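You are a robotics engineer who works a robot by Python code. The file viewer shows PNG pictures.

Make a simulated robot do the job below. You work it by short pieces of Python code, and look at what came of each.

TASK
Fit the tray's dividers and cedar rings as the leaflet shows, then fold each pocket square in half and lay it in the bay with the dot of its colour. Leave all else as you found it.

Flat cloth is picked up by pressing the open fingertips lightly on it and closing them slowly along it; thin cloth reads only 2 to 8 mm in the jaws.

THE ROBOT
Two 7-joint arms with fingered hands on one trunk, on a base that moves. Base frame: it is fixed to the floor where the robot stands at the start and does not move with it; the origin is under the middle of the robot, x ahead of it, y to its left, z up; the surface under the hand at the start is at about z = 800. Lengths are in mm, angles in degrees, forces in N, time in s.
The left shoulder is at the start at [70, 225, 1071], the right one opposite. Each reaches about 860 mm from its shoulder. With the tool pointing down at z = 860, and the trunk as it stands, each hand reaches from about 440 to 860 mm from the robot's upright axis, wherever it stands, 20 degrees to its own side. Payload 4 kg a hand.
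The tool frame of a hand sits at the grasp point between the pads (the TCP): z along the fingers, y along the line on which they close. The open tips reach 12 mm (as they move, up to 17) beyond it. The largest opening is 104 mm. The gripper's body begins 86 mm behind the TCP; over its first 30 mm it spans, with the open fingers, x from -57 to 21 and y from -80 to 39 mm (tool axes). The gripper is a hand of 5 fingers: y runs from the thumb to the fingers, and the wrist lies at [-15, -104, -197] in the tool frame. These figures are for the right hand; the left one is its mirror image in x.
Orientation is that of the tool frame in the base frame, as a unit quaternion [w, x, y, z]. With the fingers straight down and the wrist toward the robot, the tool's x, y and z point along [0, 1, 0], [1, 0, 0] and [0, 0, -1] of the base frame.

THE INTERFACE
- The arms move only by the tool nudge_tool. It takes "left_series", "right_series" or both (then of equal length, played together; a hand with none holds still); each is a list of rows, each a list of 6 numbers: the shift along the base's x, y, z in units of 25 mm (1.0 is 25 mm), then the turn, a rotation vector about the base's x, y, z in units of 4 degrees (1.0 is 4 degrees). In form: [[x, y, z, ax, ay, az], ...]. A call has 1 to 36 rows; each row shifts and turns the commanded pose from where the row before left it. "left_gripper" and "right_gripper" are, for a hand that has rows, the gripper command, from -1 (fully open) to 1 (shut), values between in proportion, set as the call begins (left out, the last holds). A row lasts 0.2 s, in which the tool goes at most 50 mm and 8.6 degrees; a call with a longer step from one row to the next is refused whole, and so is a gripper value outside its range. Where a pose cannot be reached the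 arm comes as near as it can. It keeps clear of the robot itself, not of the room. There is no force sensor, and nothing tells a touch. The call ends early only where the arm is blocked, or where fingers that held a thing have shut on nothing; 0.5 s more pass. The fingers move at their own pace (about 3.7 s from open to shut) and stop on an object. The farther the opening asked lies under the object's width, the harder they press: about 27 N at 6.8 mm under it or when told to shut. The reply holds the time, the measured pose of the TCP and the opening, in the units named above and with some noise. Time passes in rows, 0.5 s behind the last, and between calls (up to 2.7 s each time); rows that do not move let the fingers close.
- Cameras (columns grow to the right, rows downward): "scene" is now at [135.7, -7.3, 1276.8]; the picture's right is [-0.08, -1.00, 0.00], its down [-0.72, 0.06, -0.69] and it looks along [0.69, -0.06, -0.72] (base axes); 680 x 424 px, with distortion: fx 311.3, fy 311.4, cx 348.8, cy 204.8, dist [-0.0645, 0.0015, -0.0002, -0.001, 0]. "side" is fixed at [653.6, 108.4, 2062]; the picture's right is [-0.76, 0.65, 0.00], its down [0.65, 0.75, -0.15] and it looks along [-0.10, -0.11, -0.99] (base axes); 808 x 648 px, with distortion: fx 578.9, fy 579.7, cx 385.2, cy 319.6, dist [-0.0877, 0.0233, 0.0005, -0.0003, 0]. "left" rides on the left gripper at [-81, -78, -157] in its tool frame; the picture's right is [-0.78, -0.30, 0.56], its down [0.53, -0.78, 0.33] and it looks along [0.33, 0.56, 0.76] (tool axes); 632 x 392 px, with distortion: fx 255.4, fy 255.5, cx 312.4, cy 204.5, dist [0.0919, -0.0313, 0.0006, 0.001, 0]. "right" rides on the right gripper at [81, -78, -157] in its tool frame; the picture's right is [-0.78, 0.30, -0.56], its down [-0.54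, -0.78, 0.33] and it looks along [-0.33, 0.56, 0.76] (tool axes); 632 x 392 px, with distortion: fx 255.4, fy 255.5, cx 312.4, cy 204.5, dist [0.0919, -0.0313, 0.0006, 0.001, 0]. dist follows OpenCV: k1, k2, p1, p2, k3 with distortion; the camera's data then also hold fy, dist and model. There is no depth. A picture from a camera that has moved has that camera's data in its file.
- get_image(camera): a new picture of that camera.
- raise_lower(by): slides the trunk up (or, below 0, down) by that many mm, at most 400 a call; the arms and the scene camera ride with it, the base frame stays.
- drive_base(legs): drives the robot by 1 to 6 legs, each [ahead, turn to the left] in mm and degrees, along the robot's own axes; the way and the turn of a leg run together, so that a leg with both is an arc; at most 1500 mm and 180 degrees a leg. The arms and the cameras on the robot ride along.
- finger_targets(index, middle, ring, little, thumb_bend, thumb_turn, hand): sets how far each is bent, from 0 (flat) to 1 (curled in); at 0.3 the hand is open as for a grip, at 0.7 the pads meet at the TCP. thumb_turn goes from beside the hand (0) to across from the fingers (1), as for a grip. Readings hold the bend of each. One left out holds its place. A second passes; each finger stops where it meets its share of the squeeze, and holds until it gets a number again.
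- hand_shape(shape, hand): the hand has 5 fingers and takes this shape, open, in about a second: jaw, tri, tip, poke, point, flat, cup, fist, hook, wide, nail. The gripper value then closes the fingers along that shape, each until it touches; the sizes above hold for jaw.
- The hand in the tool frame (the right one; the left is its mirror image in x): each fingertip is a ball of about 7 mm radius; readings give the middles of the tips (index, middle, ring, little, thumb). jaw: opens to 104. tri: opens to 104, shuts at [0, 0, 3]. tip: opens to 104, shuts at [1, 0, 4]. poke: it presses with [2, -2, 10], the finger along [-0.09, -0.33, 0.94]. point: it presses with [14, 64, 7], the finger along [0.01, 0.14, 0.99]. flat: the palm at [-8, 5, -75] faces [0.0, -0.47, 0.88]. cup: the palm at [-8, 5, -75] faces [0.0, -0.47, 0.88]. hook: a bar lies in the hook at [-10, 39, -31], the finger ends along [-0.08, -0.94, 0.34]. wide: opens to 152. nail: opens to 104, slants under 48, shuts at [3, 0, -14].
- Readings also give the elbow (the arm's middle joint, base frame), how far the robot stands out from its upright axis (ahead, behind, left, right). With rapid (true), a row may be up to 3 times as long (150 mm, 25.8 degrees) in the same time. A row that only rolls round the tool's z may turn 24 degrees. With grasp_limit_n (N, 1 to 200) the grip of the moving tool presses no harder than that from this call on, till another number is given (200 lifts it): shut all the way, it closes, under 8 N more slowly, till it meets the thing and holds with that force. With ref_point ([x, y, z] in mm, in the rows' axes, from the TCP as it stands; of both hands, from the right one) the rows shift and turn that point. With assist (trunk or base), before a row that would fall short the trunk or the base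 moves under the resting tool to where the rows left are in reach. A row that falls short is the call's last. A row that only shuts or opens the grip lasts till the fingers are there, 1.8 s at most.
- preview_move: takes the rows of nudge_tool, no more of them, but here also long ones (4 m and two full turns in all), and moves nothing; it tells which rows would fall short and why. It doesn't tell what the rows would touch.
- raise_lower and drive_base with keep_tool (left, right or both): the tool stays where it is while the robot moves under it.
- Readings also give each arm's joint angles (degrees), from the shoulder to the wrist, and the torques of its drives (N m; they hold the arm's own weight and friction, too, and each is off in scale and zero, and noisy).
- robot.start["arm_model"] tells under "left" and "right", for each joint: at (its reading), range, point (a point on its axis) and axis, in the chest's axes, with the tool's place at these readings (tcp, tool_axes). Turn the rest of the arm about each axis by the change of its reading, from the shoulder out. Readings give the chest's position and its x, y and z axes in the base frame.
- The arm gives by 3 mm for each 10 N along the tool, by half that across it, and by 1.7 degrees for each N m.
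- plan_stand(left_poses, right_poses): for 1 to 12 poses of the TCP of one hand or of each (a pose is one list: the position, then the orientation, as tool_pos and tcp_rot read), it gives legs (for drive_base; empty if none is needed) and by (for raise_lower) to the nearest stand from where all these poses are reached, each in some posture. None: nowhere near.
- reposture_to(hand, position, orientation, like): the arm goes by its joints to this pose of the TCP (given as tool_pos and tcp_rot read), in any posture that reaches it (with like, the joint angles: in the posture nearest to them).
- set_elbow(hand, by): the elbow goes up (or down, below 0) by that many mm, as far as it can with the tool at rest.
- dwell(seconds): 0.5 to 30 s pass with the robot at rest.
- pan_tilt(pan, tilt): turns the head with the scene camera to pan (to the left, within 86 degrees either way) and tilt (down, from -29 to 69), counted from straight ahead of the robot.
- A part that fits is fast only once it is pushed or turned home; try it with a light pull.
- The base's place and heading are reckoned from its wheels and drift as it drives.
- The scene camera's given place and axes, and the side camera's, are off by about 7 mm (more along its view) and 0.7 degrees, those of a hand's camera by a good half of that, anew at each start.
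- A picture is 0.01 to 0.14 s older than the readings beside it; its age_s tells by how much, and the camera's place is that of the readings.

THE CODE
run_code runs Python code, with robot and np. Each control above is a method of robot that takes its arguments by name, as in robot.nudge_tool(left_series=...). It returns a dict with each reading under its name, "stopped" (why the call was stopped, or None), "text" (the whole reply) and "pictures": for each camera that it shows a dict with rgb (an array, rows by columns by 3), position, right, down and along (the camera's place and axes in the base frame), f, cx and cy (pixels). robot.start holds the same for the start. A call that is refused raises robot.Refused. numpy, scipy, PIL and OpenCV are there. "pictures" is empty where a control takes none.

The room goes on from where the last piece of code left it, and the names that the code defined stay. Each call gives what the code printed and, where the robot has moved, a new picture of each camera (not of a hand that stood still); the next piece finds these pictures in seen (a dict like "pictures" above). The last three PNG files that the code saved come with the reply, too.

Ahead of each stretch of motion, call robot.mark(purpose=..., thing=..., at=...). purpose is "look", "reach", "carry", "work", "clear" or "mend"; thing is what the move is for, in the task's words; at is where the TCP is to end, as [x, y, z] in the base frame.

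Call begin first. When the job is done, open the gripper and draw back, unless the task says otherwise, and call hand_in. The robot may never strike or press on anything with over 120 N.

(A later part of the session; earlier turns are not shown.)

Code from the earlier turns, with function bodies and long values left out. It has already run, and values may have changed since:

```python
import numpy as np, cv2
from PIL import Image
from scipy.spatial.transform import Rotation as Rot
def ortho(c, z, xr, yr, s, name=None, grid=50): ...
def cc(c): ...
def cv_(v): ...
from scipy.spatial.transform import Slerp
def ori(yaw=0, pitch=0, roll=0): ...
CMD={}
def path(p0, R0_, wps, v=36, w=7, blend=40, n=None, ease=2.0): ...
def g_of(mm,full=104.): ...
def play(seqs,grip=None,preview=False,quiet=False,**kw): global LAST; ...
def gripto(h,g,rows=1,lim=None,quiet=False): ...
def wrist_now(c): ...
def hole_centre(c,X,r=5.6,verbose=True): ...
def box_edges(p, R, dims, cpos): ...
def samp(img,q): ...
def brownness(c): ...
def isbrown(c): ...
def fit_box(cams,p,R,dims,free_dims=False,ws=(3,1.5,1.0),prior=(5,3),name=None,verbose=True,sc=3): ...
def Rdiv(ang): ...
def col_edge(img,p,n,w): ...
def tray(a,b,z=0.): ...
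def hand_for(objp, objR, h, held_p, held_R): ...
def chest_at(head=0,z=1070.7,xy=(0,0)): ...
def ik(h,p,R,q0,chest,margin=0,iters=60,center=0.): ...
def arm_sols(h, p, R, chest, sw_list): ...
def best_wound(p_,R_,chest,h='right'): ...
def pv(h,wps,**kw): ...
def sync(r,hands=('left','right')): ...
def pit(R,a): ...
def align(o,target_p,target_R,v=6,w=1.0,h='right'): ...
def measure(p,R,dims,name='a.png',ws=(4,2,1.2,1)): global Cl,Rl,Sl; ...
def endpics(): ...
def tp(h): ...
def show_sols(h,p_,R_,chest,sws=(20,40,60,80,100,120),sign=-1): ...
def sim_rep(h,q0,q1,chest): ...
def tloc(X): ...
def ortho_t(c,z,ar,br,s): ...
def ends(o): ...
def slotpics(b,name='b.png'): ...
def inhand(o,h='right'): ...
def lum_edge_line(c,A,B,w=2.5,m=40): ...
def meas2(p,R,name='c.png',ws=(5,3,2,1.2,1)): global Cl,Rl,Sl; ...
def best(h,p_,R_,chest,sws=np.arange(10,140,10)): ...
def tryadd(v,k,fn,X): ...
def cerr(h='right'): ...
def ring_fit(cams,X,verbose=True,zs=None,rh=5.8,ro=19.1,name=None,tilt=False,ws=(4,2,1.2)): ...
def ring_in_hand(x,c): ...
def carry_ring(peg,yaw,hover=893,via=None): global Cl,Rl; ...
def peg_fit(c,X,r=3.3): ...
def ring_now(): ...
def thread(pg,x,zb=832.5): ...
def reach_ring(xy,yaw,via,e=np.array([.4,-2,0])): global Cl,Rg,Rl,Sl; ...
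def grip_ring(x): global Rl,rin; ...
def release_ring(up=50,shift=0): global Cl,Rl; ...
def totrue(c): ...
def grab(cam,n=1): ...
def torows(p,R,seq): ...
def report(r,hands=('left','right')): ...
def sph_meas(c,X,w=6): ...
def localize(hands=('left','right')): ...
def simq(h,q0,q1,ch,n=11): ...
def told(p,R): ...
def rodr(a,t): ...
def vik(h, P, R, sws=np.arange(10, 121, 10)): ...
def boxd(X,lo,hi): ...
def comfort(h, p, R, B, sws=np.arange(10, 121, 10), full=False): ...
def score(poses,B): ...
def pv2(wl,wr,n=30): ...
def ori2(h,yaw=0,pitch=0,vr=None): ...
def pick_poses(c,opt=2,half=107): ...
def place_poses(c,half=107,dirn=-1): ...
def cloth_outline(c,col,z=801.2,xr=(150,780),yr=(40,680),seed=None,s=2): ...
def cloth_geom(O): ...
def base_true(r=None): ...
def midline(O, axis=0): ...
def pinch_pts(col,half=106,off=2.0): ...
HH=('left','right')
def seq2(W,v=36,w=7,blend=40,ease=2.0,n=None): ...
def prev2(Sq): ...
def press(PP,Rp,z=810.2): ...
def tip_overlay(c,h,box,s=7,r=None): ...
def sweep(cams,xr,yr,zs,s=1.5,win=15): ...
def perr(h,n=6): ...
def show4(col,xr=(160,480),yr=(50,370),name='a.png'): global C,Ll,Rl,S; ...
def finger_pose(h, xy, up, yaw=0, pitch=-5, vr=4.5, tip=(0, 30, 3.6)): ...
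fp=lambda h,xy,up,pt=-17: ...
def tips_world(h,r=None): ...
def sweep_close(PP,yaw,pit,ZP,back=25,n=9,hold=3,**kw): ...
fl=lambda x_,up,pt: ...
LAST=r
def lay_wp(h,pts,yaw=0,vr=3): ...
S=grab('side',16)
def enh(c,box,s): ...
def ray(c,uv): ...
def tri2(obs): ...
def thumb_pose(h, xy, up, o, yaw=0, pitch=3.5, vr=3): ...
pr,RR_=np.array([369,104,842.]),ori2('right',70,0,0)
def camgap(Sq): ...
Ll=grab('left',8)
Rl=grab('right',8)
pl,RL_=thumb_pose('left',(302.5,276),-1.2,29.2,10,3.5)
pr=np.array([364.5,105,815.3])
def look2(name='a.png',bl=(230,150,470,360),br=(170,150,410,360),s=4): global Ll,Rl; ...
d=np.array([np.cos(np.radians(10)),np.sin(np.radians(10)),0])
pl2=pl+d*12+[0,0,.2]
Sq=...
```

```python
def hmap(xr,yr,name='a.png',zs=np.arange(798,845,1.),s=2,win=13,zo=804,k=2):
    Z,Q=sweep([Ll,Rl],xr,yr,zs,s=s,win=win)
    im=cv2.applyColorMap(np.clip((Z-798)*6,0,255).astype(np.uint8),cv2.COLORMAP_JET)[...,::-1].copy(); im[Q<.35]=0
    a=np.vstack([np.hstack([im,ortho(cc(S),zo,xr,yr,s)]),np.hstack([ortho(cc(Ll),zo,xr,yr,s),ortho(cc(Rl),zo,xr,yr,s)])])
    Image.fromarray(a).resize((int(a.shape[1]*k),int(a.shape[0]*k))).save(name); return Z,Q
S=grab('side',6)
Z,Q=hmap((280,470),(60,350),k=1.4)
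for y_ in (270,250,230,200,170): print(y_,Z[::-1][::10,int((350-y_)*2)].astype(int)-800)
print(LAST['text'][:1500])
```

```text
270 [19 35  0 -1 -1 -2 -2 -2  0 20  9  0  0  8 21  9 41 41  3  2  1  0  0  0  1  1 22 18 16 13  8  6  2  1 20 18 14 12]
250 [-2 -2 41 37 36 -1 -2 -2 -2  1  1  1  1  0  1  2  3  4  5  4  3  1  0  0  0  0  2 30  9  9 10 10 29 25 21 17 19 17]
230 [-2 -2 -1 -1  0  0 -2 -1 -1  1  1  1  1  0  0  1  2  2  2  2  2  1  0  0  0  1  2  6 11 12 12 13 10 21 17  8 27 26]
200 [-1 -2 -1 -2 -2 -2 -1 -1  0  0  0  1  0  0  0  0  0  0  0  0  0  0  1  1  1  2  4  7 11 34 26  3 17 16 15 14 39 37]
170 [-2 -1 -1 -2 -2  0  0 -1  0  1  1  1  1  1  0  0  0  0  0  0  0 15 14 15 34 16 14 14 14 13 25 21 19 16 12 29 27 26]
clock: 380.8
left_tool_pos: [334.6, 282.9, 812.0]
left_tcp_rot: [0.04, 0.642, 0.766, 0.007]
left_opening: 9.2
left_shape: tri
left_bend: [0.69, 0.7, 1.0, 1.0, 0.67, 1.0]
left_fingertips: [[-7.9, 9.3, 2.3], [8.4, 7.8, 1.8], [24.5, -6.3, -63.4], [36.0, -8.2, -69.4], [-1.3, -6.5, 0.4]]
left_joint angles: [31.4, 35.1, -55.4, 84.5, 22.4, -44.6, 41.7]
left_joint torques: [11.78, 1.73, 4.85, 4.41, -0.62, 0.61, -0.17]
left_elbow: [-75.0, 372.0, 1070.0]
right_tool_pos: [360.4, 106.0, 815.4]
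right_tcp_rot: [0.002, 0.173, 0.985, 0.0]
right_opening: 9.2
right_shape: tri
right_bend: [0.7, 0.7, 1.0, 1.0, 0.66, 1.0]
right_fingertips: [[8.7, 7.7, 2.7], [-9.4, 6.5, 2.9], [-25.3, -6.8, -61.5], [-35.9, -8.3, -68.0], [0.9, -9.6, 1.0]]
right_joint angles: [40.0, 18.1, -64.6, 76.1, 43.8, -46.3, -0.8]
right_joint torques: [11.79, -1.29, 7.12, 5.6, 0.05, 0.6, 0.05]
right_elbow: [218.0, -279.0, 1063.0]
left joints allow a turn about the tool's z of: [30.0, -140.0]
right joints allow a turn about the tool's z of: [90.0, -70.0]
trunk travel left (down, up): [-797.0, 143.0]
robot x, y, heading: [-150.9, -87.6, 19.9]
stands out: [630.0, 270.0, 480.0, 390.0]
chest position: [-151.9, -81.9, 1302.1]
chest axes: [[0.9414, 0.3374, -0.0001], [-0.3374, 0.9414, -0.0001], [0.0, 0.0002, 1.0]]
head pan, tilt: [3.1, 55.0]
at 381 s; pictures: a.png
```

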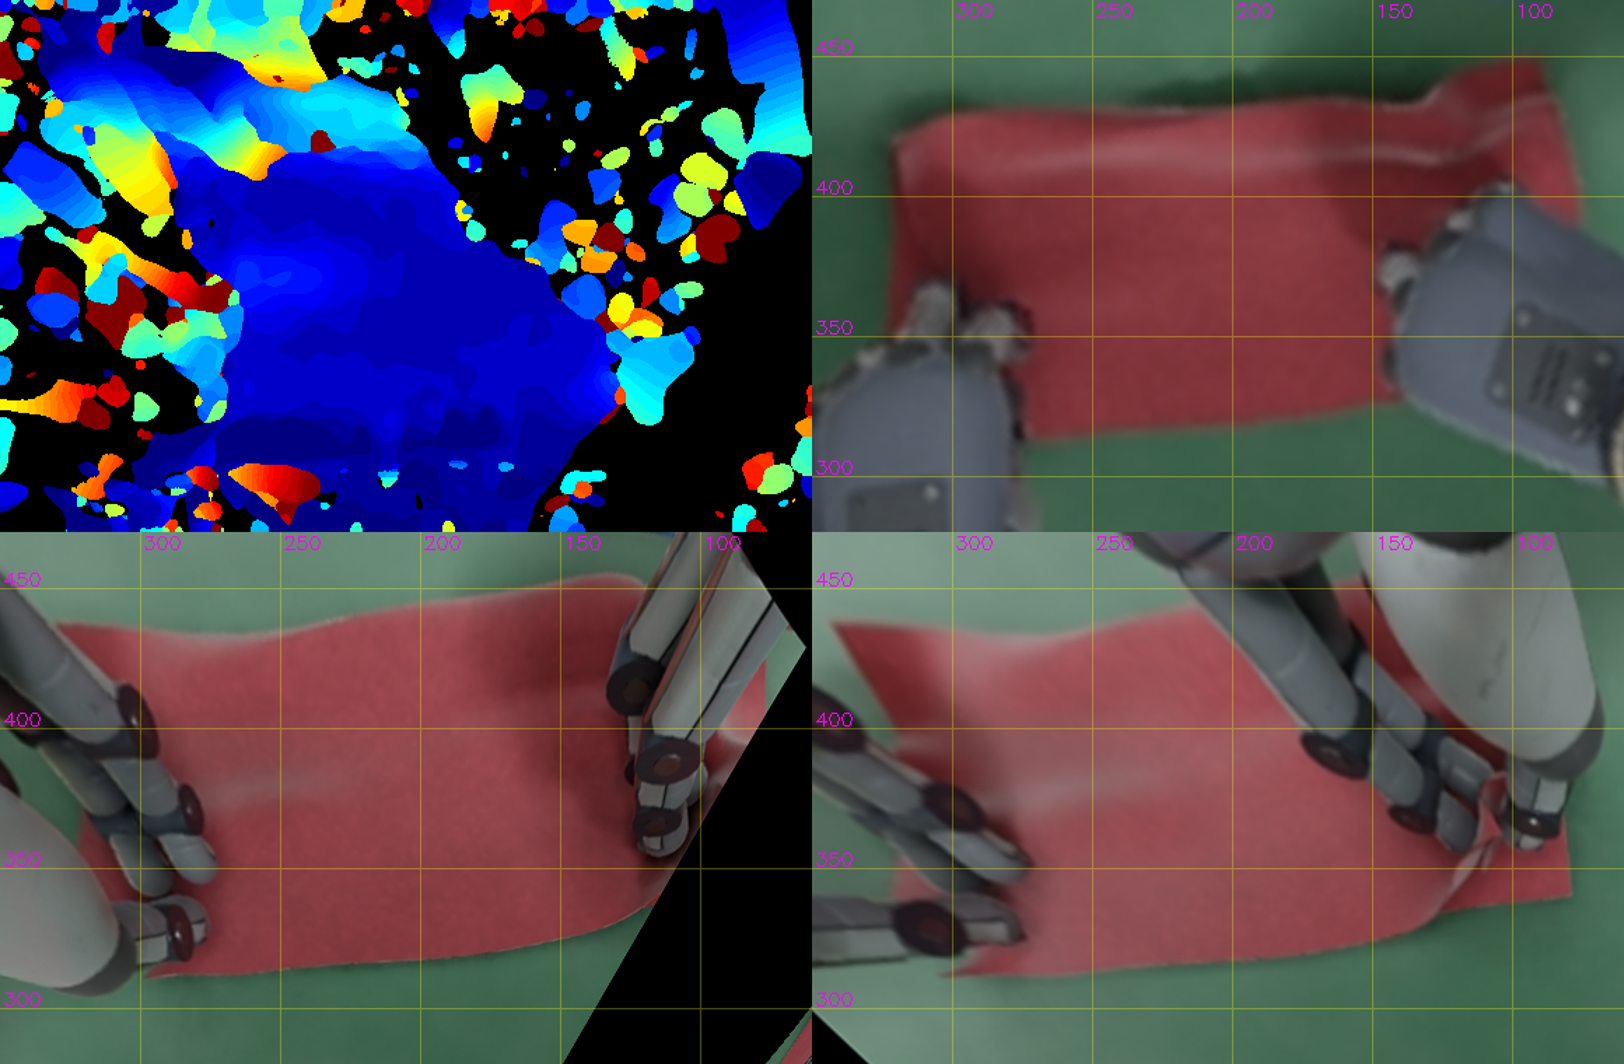

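```python
p1,R1=thumb_pose('left',(314.5,288),5,66,10,4)
p2,_=thumb_pose('left',(314.5,288),-1.6,66,10,4)
p0=CMD['left'][0]
s=path(*CMD['left'],[(p0+[2,1,8],RL_),(p1+[0,0,1],R1)],v=5,n=7)
r=play({'left':s},{'left':g_of(66)})
print(tips_world('left'),r['left_fingertips'],r['left_bend'])
Ll=grab('left',8); Rl=grab('right',8)
Image.fromarray(np.vstack([enh(Ll,(230,150,470,360),4),enh(Rl,(210,15,330,105),8)])).save('a.png')
```

```text
left pos [355.7 295.3 819.7] err [ 0.5 -0.1 -1.3] roterr [0.1 0.1 0. ] open 64.6 q [35.0, 34.7, -56.9, 81.0, 25.6, -43.4, 39.9]
t 383.0 stopped None chest [-151.6, -81.9, 1301.7] base [-150.9, -87.6, 19.9]
[[397.2, 293.6, 812.1], [394.0, 310.2, 811.6], [315.6, 288.2, 806.2]] [[-8.7, 40.4, 4.1], [8.2, 40.1, 3.7], [24.9, -6.4, -55.4], [36.0, -8.3, -61.8], [0.1, -41.0, 2.7]] [0.45, 0.44, 0.95, 0.96, 0.45, 0.99]
at 383 s; pictures: scene, right, left, side, a.png
```

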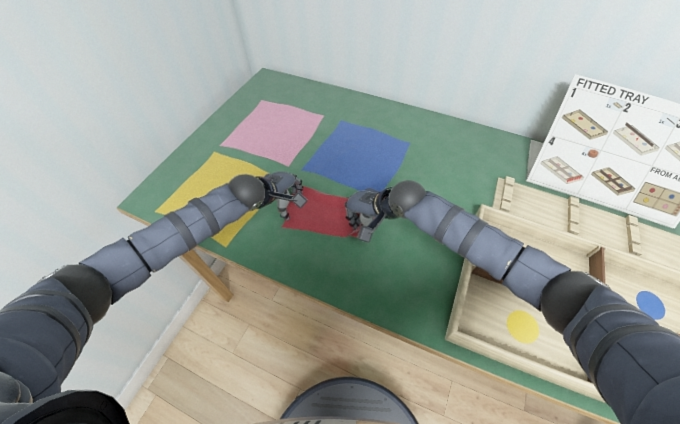

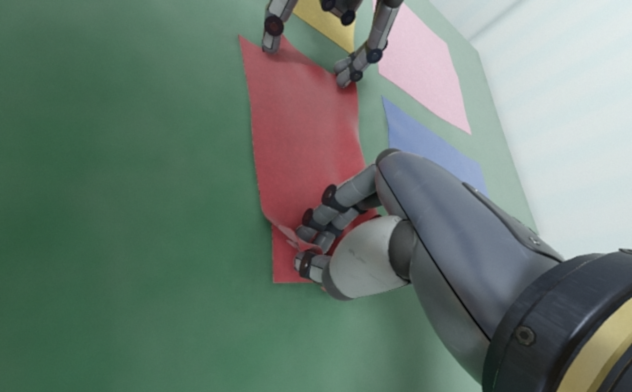

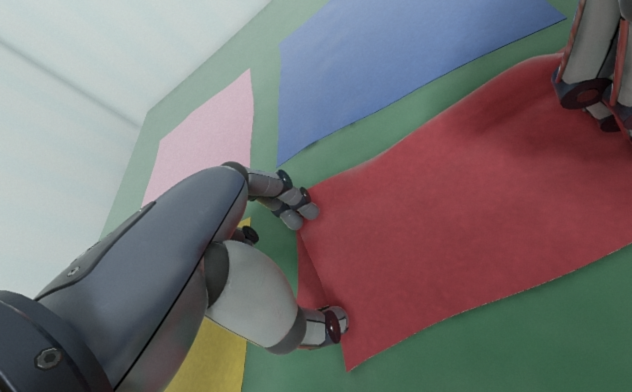

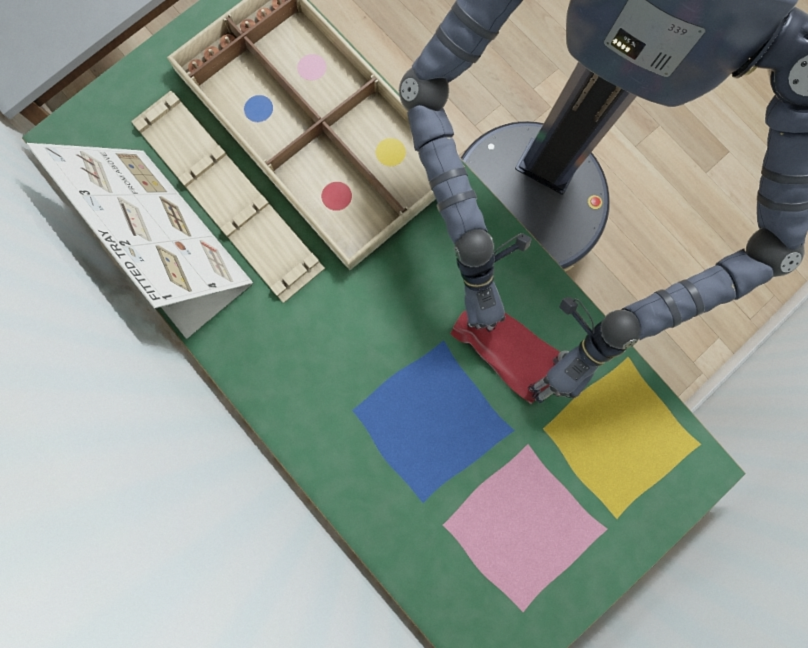

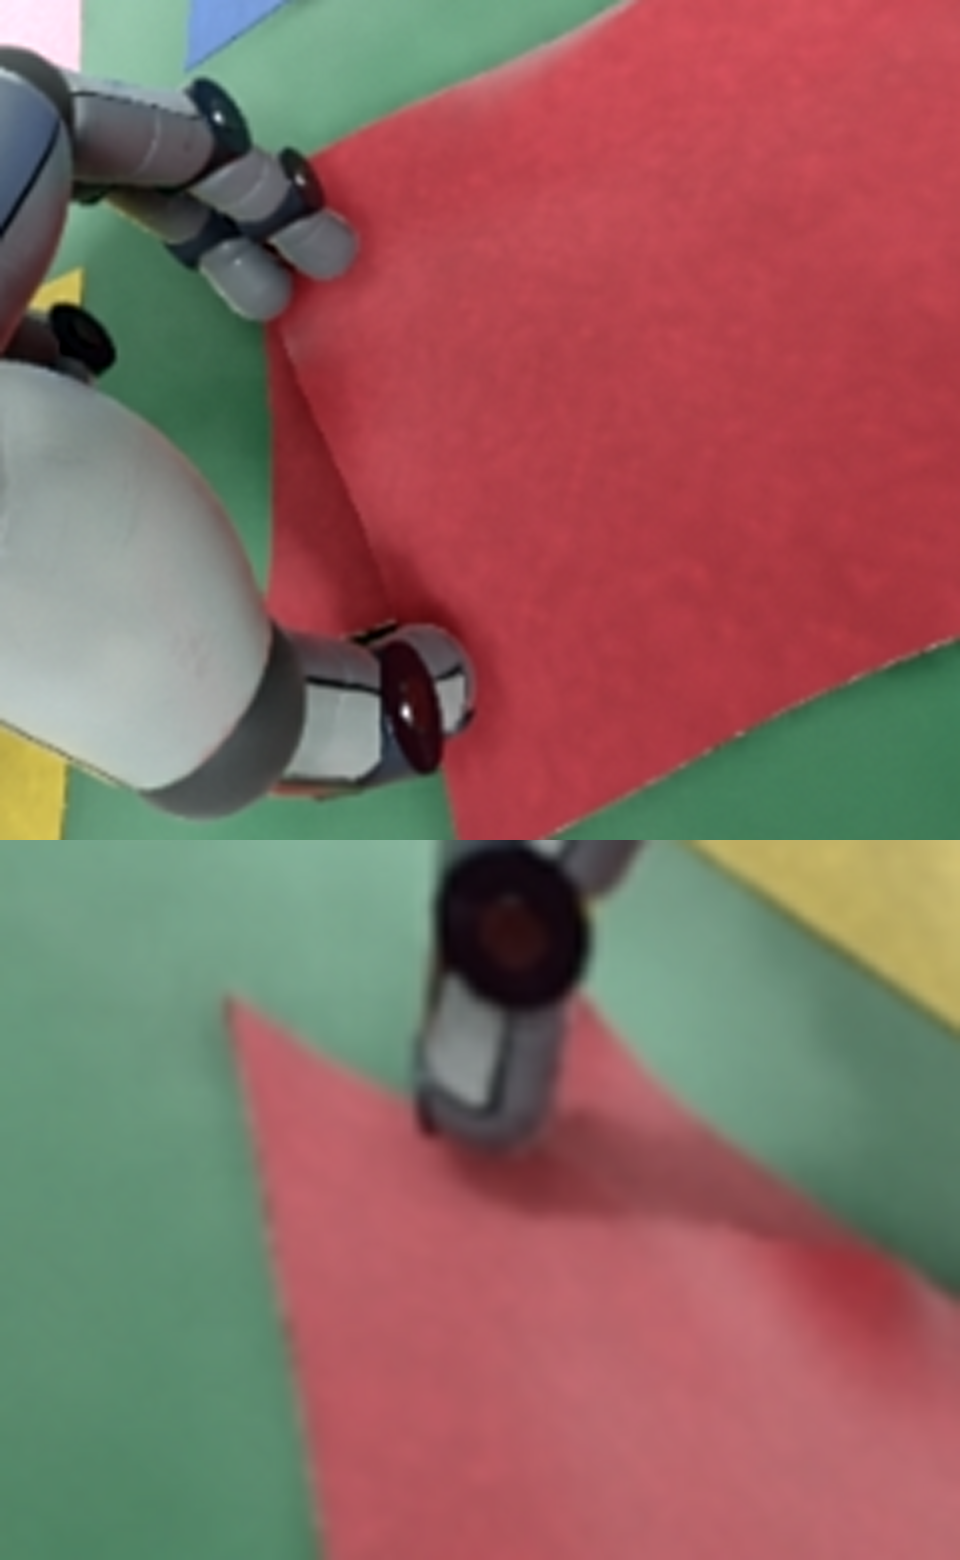

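```python
S=grab('side',6)
Z,Q=hmap((260,470),(60,350),k=1.4)
print(tri2([(Ll,(349,372)),(Rl,(210+230/8-.5,15+(995-840)/8-.5))]))
```

```text
(array([288.7, 290.8, 804.2]), [0.3, 0.3])
at 383 s; pictures: a.png
```

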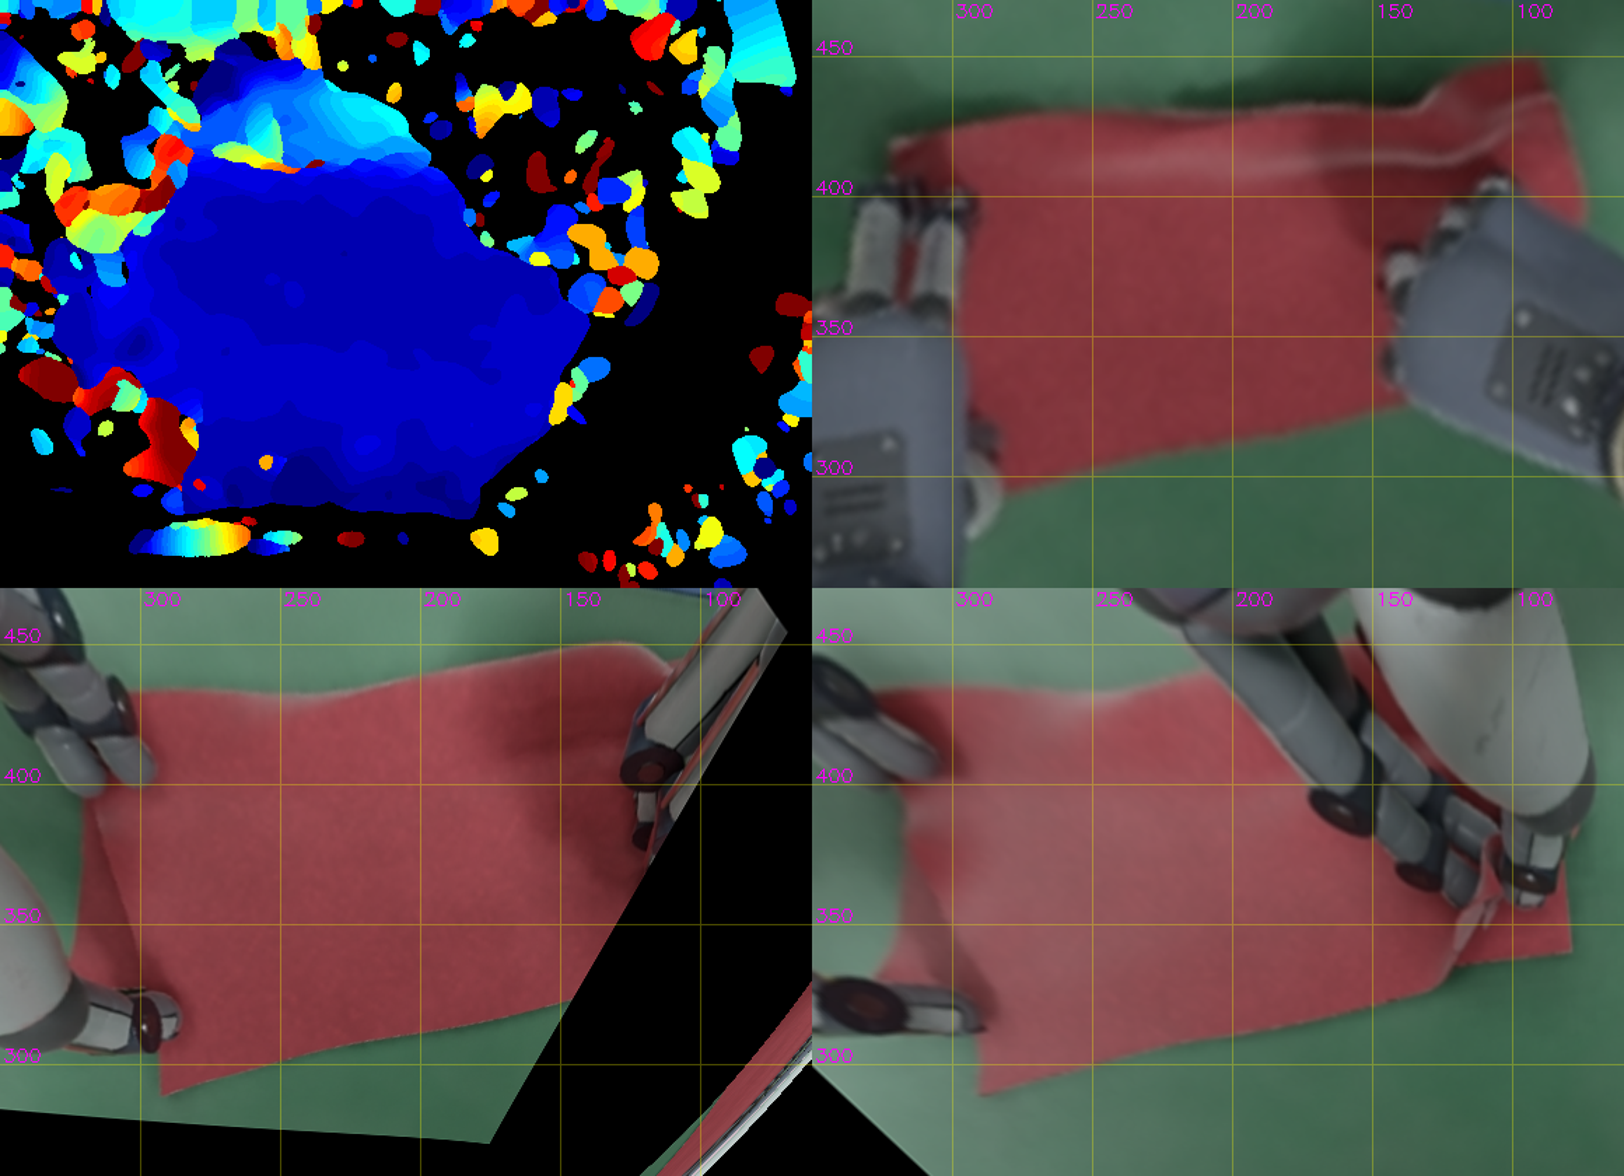

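```python
pa,R1=thumb_pose('left',(296.5,279),4,64.6,10,4)
pb,_=thumb_pose('left',(296.5,279),-1.7,64.6,10,4)
pc,_=thumb_pose('left',(323,284),-1.7,64.6,10,4)
s=path(*CMD['left'],[(pa,R1),(pb,R1)],v=7,blend=3)
s+=path(pb,R1,[(pc,R1)],v=6)
r=play({'left':s})
Ll=grab('left',8); Rl=grab('right',8); print(perr('left'),tips_world('left'))
Image.fromarray(np.vstack([enh(Ll,(230,150,470,360),4),enh(Rl,(250,15,390,120),7)[:,:960]])).save('a.png')
```

```text
left pos [364.9 291.1 814.7] err [ 1.9 -0.2  1.5] roterr [ 0.1  0.1 -0.1] open 66.7 q [35.5, 32.7, -56.7, 78.3, 25.4, -42.8, 39.0]
t 386.0 stopped None chest [-151.8, -82.2, 1301.7] base [-150.9, -87.5, 19.9]
(array([ 1.87, -0.16,  1.25]), array([0.1 , 0.03, 0.04])) [[406.4, 289.3, 807.1], [403.4, 306.9, 805.9], [324.8, 284.0, 801.2]]
at 386 s; pictures: scene, left, side, a.png
```

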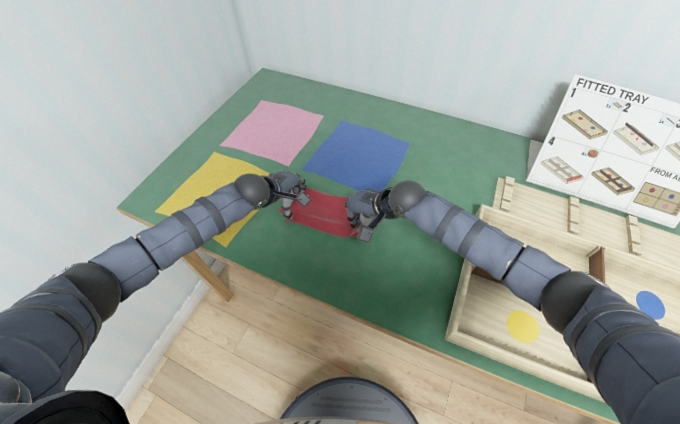

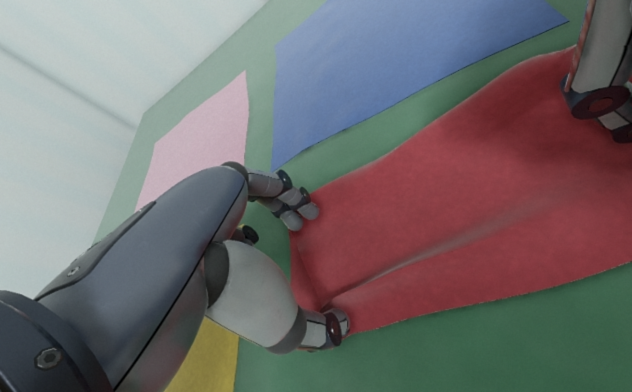

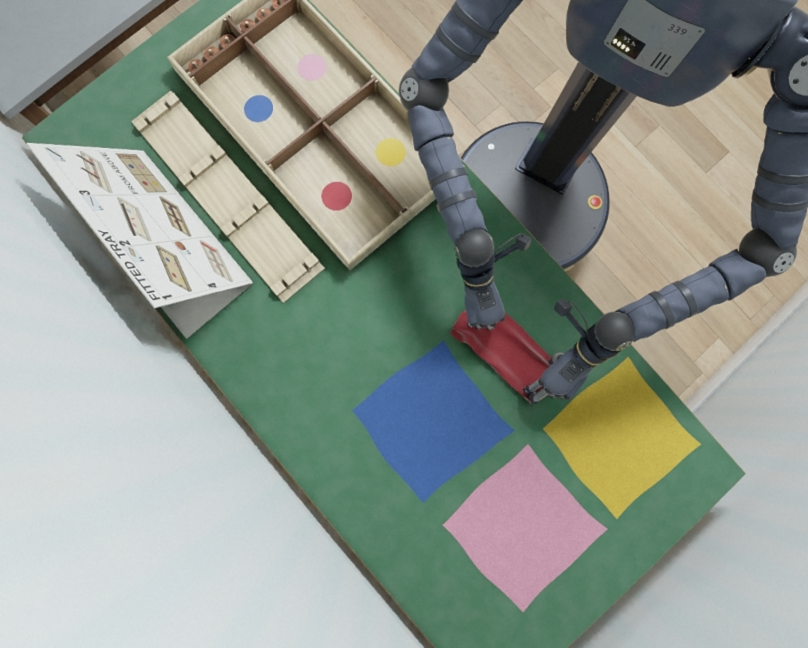

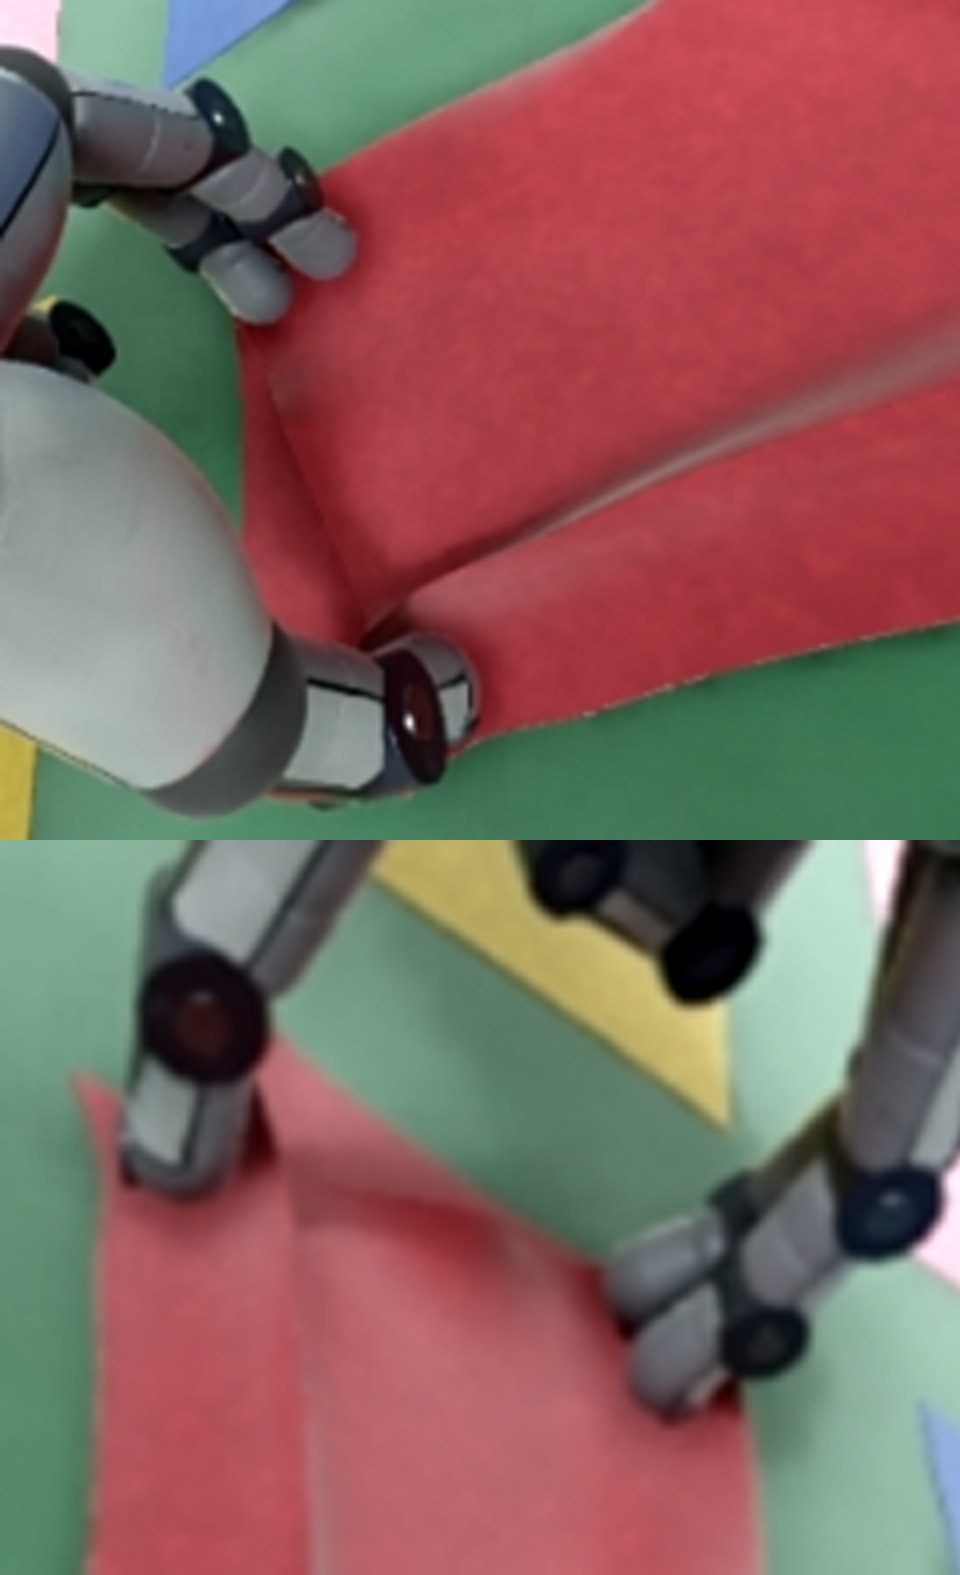

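```python
S=grab('side',6)
Z,Q=hmap((290,400),(170,340),s=3,win=13,k=1.5,zo=808)
for y_ in (275,265,250,230,200): print(y_,Z[::-1][::9,int((340-y_)*3)].astype(int)-800)
print(LAST['left_bend'],LAST['left_fingertips'])
```

```text
275 [ 3  3 26 -1 29 29 30  1  1  0 21 -1  8  9  3 15 16 30 13 38 40 40  1  1  0  0  0  0  0  1  0  0  0 -1  0  1 -1]
265 [-1 19 21 21 33 31 23 -1  0  1  1  1  1  1 18 12 12 12  3  3 42 42  1  1  1  0  1  1  1  0 12 27  0  0  0  1  1]
250 [37 10 26 21 32 -1 -1  0  0  1  1  1  0  2  3  4 15 15 15 15 23 23 10 18  0  0  0  0  0 -1 -1  0  0  0  0  0  1]
230 [ 0 10 38 29 16 44 34  0 -2  0  2  1  0  1  2  3  9 10 11 12 12 20 31 11  1  0  0  0  0  0  0  0  0  0  1  1  1]
200 [ 0  0 -1 -1 -1 -1  2 -1 -1 -1 -1  0  1  1  2  5  6  9 31  9  9  9  8 37 34 35  0  0  0  0  1  1  1 27  1  1  2]
[0.45, 0.45, 0.95, 0.96, 0.44, 0.99] [[-8.7, 40.4, 4.1], [9.2, 40.4, 4.4], [25.5, -6.9, -54.7], [37.3, -6.8, -61.6], [0.1, -41.0, 2.7]]
at 386 s; pictures: a.png
```

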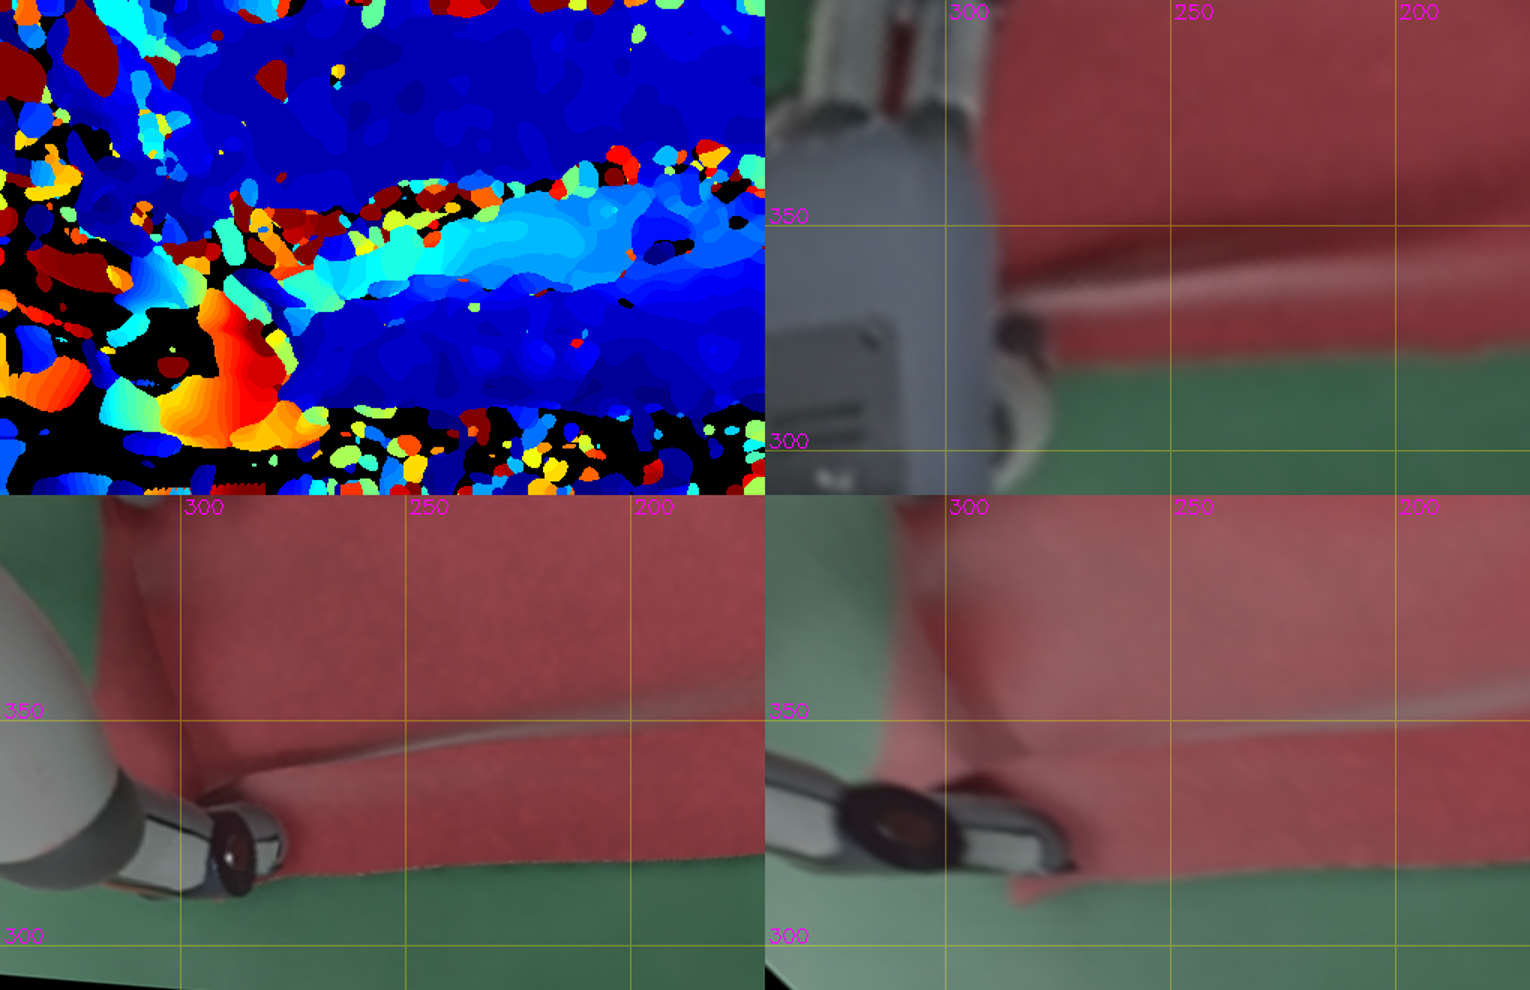

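```python
pe=np.array([334.5,286,811.9]); Re=ori2('left',10,5,3); p0,R0=CMD['left']
sl=Slerp([0,1],Rot.concatenate([R0,Re]))
s=[(p0+(pe-p0)*min(1,(i+1)/11),sl(min(1,(i+1)/11))) for i in range(12)]
r=play({'left':s},{'left':g_of(14)})
Ll=grab('left',8); Rl=grab('right',8); print(perr('left'),tips_world('left'),r['left_bend'],r['left_fingertips'],r['right_bend'],r['right_fingertips'])
Image.fromarray(np.vstack([enh(Ll,(260,190,380,320),8),enh(Rl,(250,15,370,105),8)])).save('a.png')
```

```text
left pos [335.4 286.4 812. ] err [0.9 0.4 0.1] roterr [0.3 0.2 0.1] open 3.0 q [30.5, 36.0, -55.2, 85.3, 20.7, -43.3, 42.8]
t 389.1 stopped None chest [-151.8, -82.2, 1301.7] base [-150.9, -87.6, 19.9]
(array([0.9 , 0.33, 0.34]), array([0.24, 0.11, 0.06])) [[340.2, 277.4, 801.7], [336.7, 294.8, 801.8], [326.8, 284.1, 802.3]] [0.71, 0.71, 0.97, 0.98, 0.66, 1.0] [[-9.5, 2.8, 4.3], [8.2, 2.4, 3.3], [24.9, -7.3, -59.1], [36.5, -8.1, -65.2], [-0.7, -9.0, 1.0]] [0.7, 0.7, 0.96, 0.97, 0.68, 1.0] [[9.1, 3.6, 4.0], [-8.2, 5.5, 4.5], [-24.7, -6.9, -56.1], [-35.5, -8.0, -62.1], [-0.7, -12.0, 3.2]]
at 389 s; pictures: scene, left, side, a.png
```

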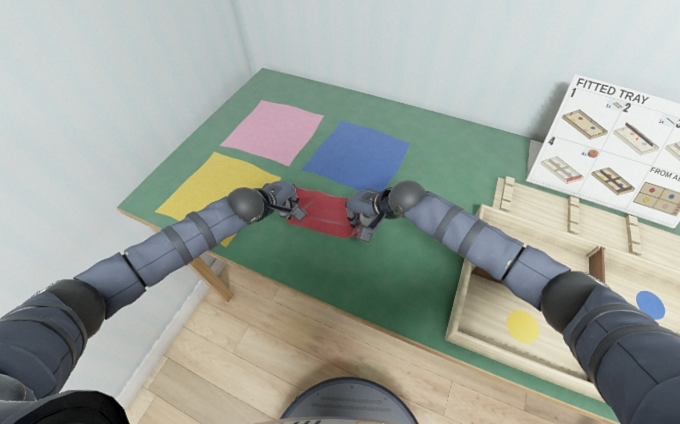

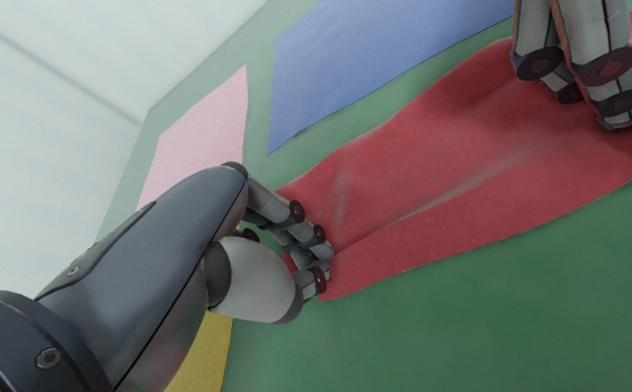

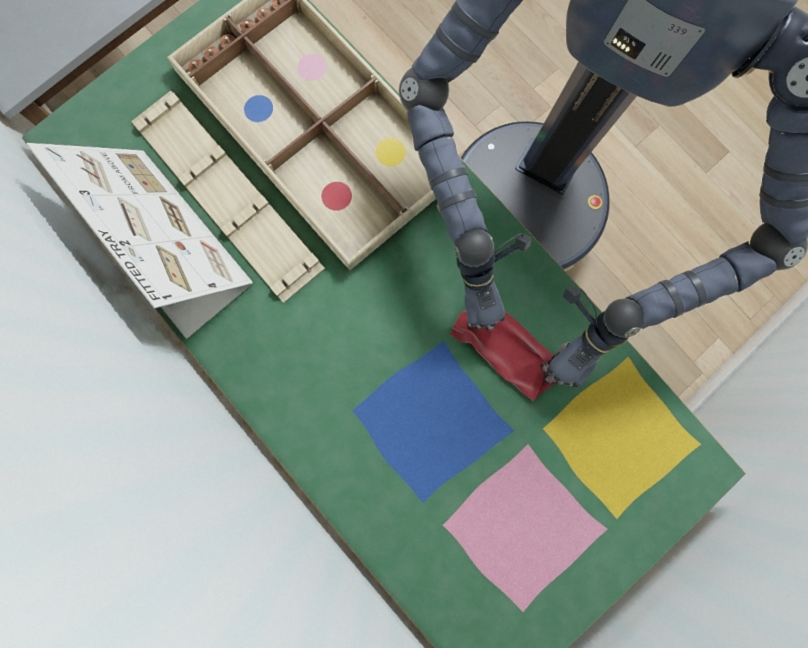

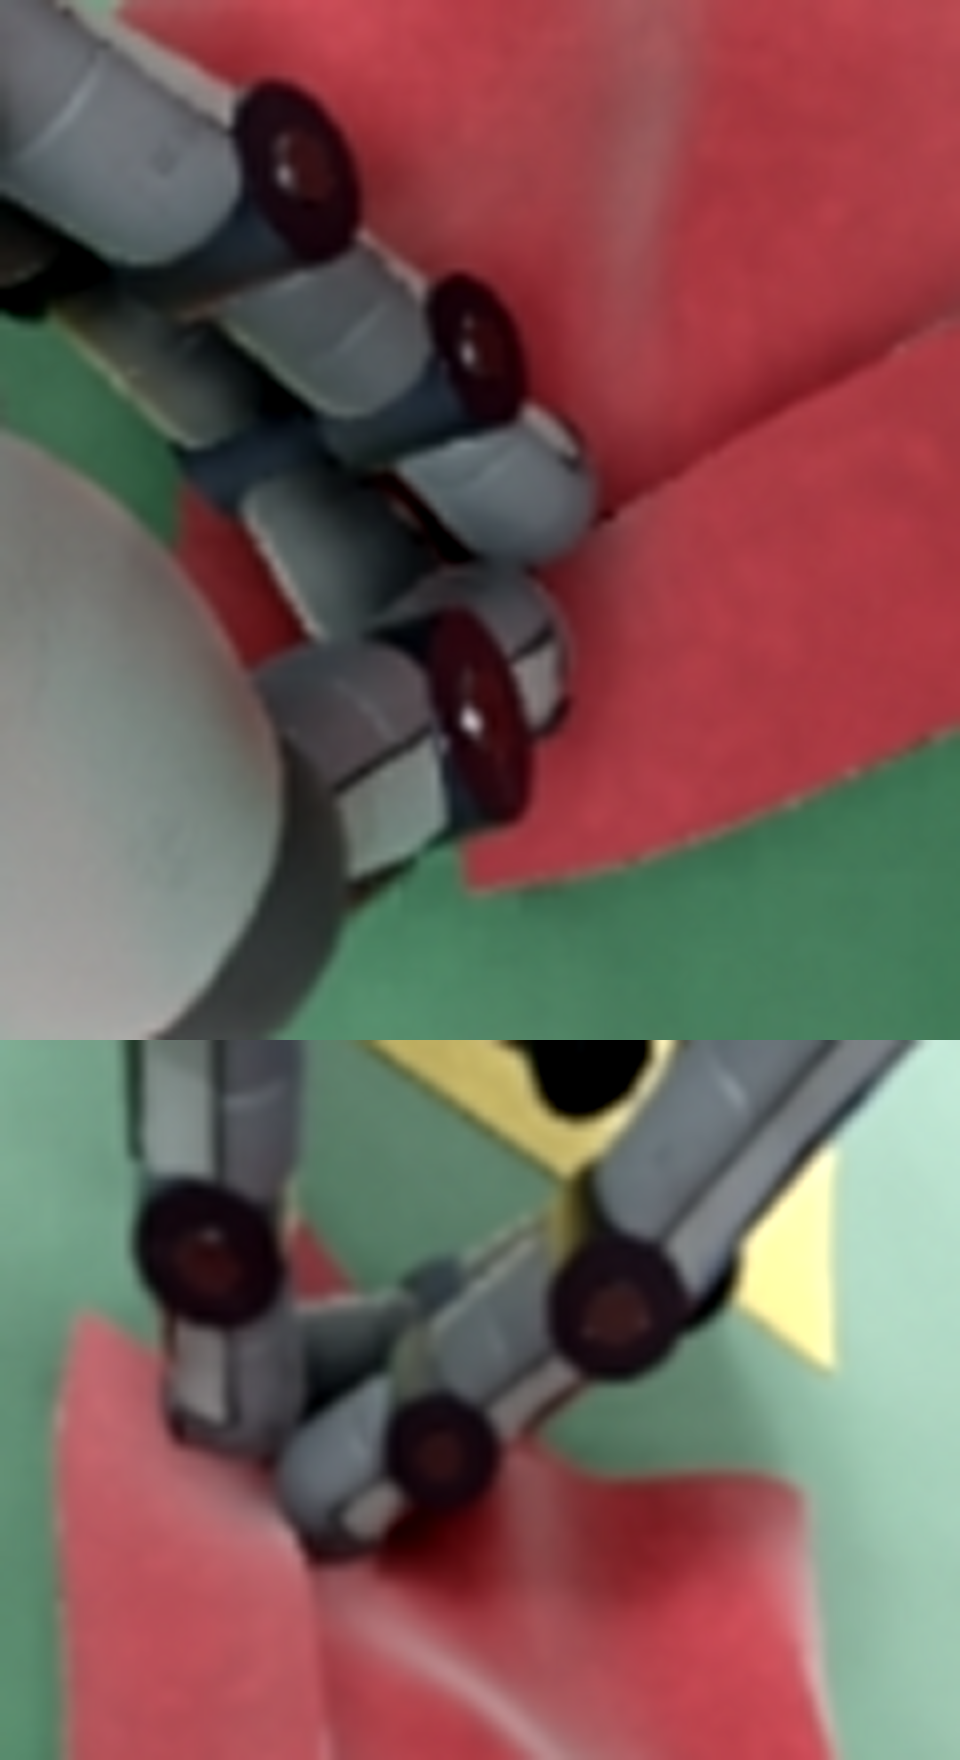

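```python
r=robot.get_image(camera='left'); print([k for k in r.keys()]); print(r['text'][:1500])
S=grab('side',6)
Z,Q=hmap((280,470),(60,350),k=1.4)
```

```text
['stopped', 'text', 'taken', 'pictures']
taken
at 389 s; pictures: a.png
```

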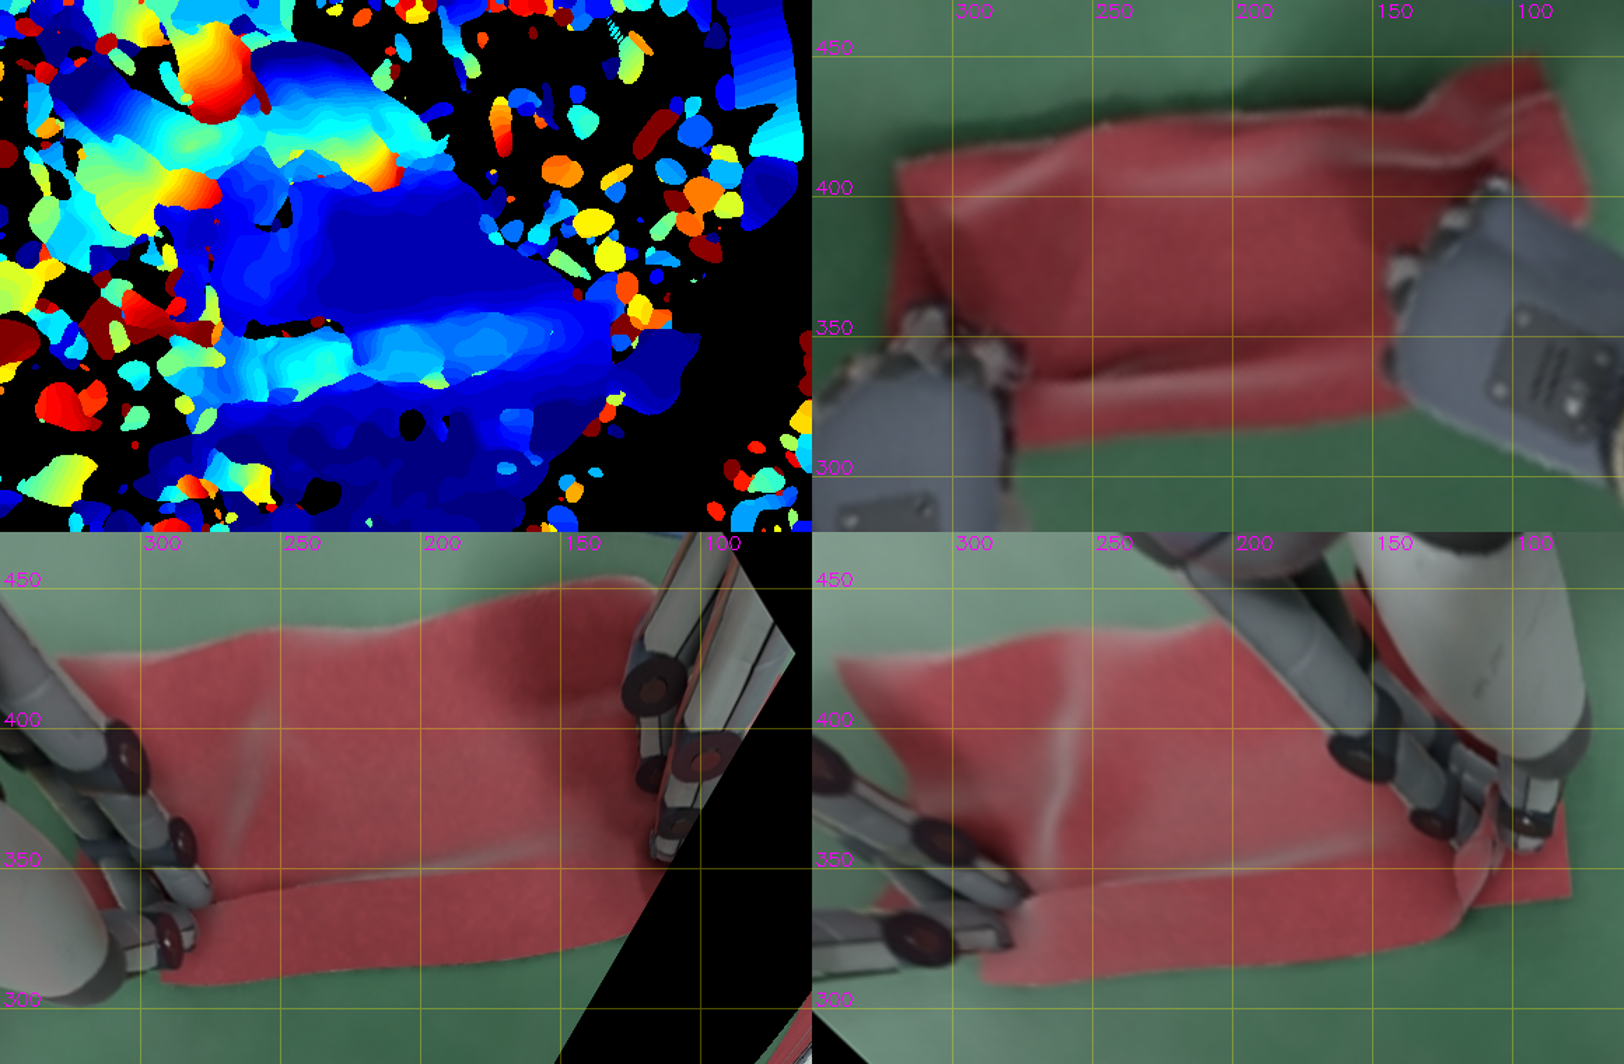

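```python
Sq={h:[tuple(CMD[h])]*3 for h in HH}
for h in HH: Sq[h]+=path(*CMD[h],[(CMD[h][0]+[4,6 if h=='left' else 0,34],None)],v=8)
r=play(Sq,{h:1 for h in HH})
look2(bl=(230,170,470,380),br=(170,15,410,340),s=3)
```

```text
STOPPED stopped in row 4 (left hand): the held thing left the tool; the commanded pose is now the measured one
clock: 390.2
left_tool_pos: [331.6, 285.9, 811.7]
left_tcp_rot: [0.045, 0.642, 0.765, 0.017]
left_opening: 0.0
left_shape: tri
left_bend: [0.71, 0.73, 1.0, 1.0, 0.69, 1.0]
left_fingertips: [[-8.6, 1.5, 4.2], [9.1, -2.2, 2.8], [25.3, -6.2, -64.4], [35.7, -7.0, -68.8], [0.0, -2.2, 0.4]]
left_joint angles: [30.5, 35.9, -55.3, 85.4, 20.7, -43.4, 42.8]
left_joint torques: [11.31, 2.59, 5.16, 4.71, -0.53, 0.47, -0.12]
left_elbow: [-82.0, 374.0, 1069.0]
right_tool_pos: [360.4, 106.2, 815.4]
right_tcp_rot: [0.002, 0.173, 0.985, 0.001]
right_opening: 0.0
right_shape: tri
right_bend: [0.71, 0.71, 1.0, 1
left pos [334.5 285.8 811.7] err [ -4.   -6.2 -34.2] roterr [ 0.3  0.2 -0. ] open 0.0 q [30.5, 35.9, -55.3, 85.4, 20.7, -43.4, 42.8]
right pos [362.8 106.  815.4] err [ -3.7  -0.  -33.9] roterr [ 0.1 -0.2 -0.1] open 0.0 q [40.1, 18.1, -64.6, 76.0, 43.8, -46.3, -0.8]
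t 390.2 stopped stopped in row 4 (left hand): the held thing left the tool; the commanded pose is now the measured one chest [-152.1, -82.2, 1301.7] base [-150.9, -87.6, 19.9]
left [[337.8, 277.4, 801.3], [331.1, 294.3, 801.6], [332.4, 285.4, 803.1]] (array([ -3.83,  -6.07, -34.07]), array([0.23, 0.19, 0.06])) [0.71, 0.73, 1.0, 1.0, 0.69, 1.0] [-8.6, 1.5, 4.2] [9.1, -2.2, 2.8] [0.0, -2.2, 0.4] [11.31, 2.59, 5.16, 4.71, -0.53, 0.47, -0.12]
right [[355.2, 111.3, 805.1], [372.8, 105.6, 805.5], [360.2, 100.0, 805.6]] (array([ -2.86,  -0.14, -34.43]), array([-0.02, -0.22, -0.07])) [0.71, 0.71, 1.0, 1.0, 0.7, 1.0] [9.0, 2.4, 3.6] [-9.5, 3.1, 3.2] [0.4, -6.5, 1.8] [11.69, -1.57, 7.33, 5.21, 0.09, 0.71, 0.1]
at 390 s; pictures: scene, side, a.png
```

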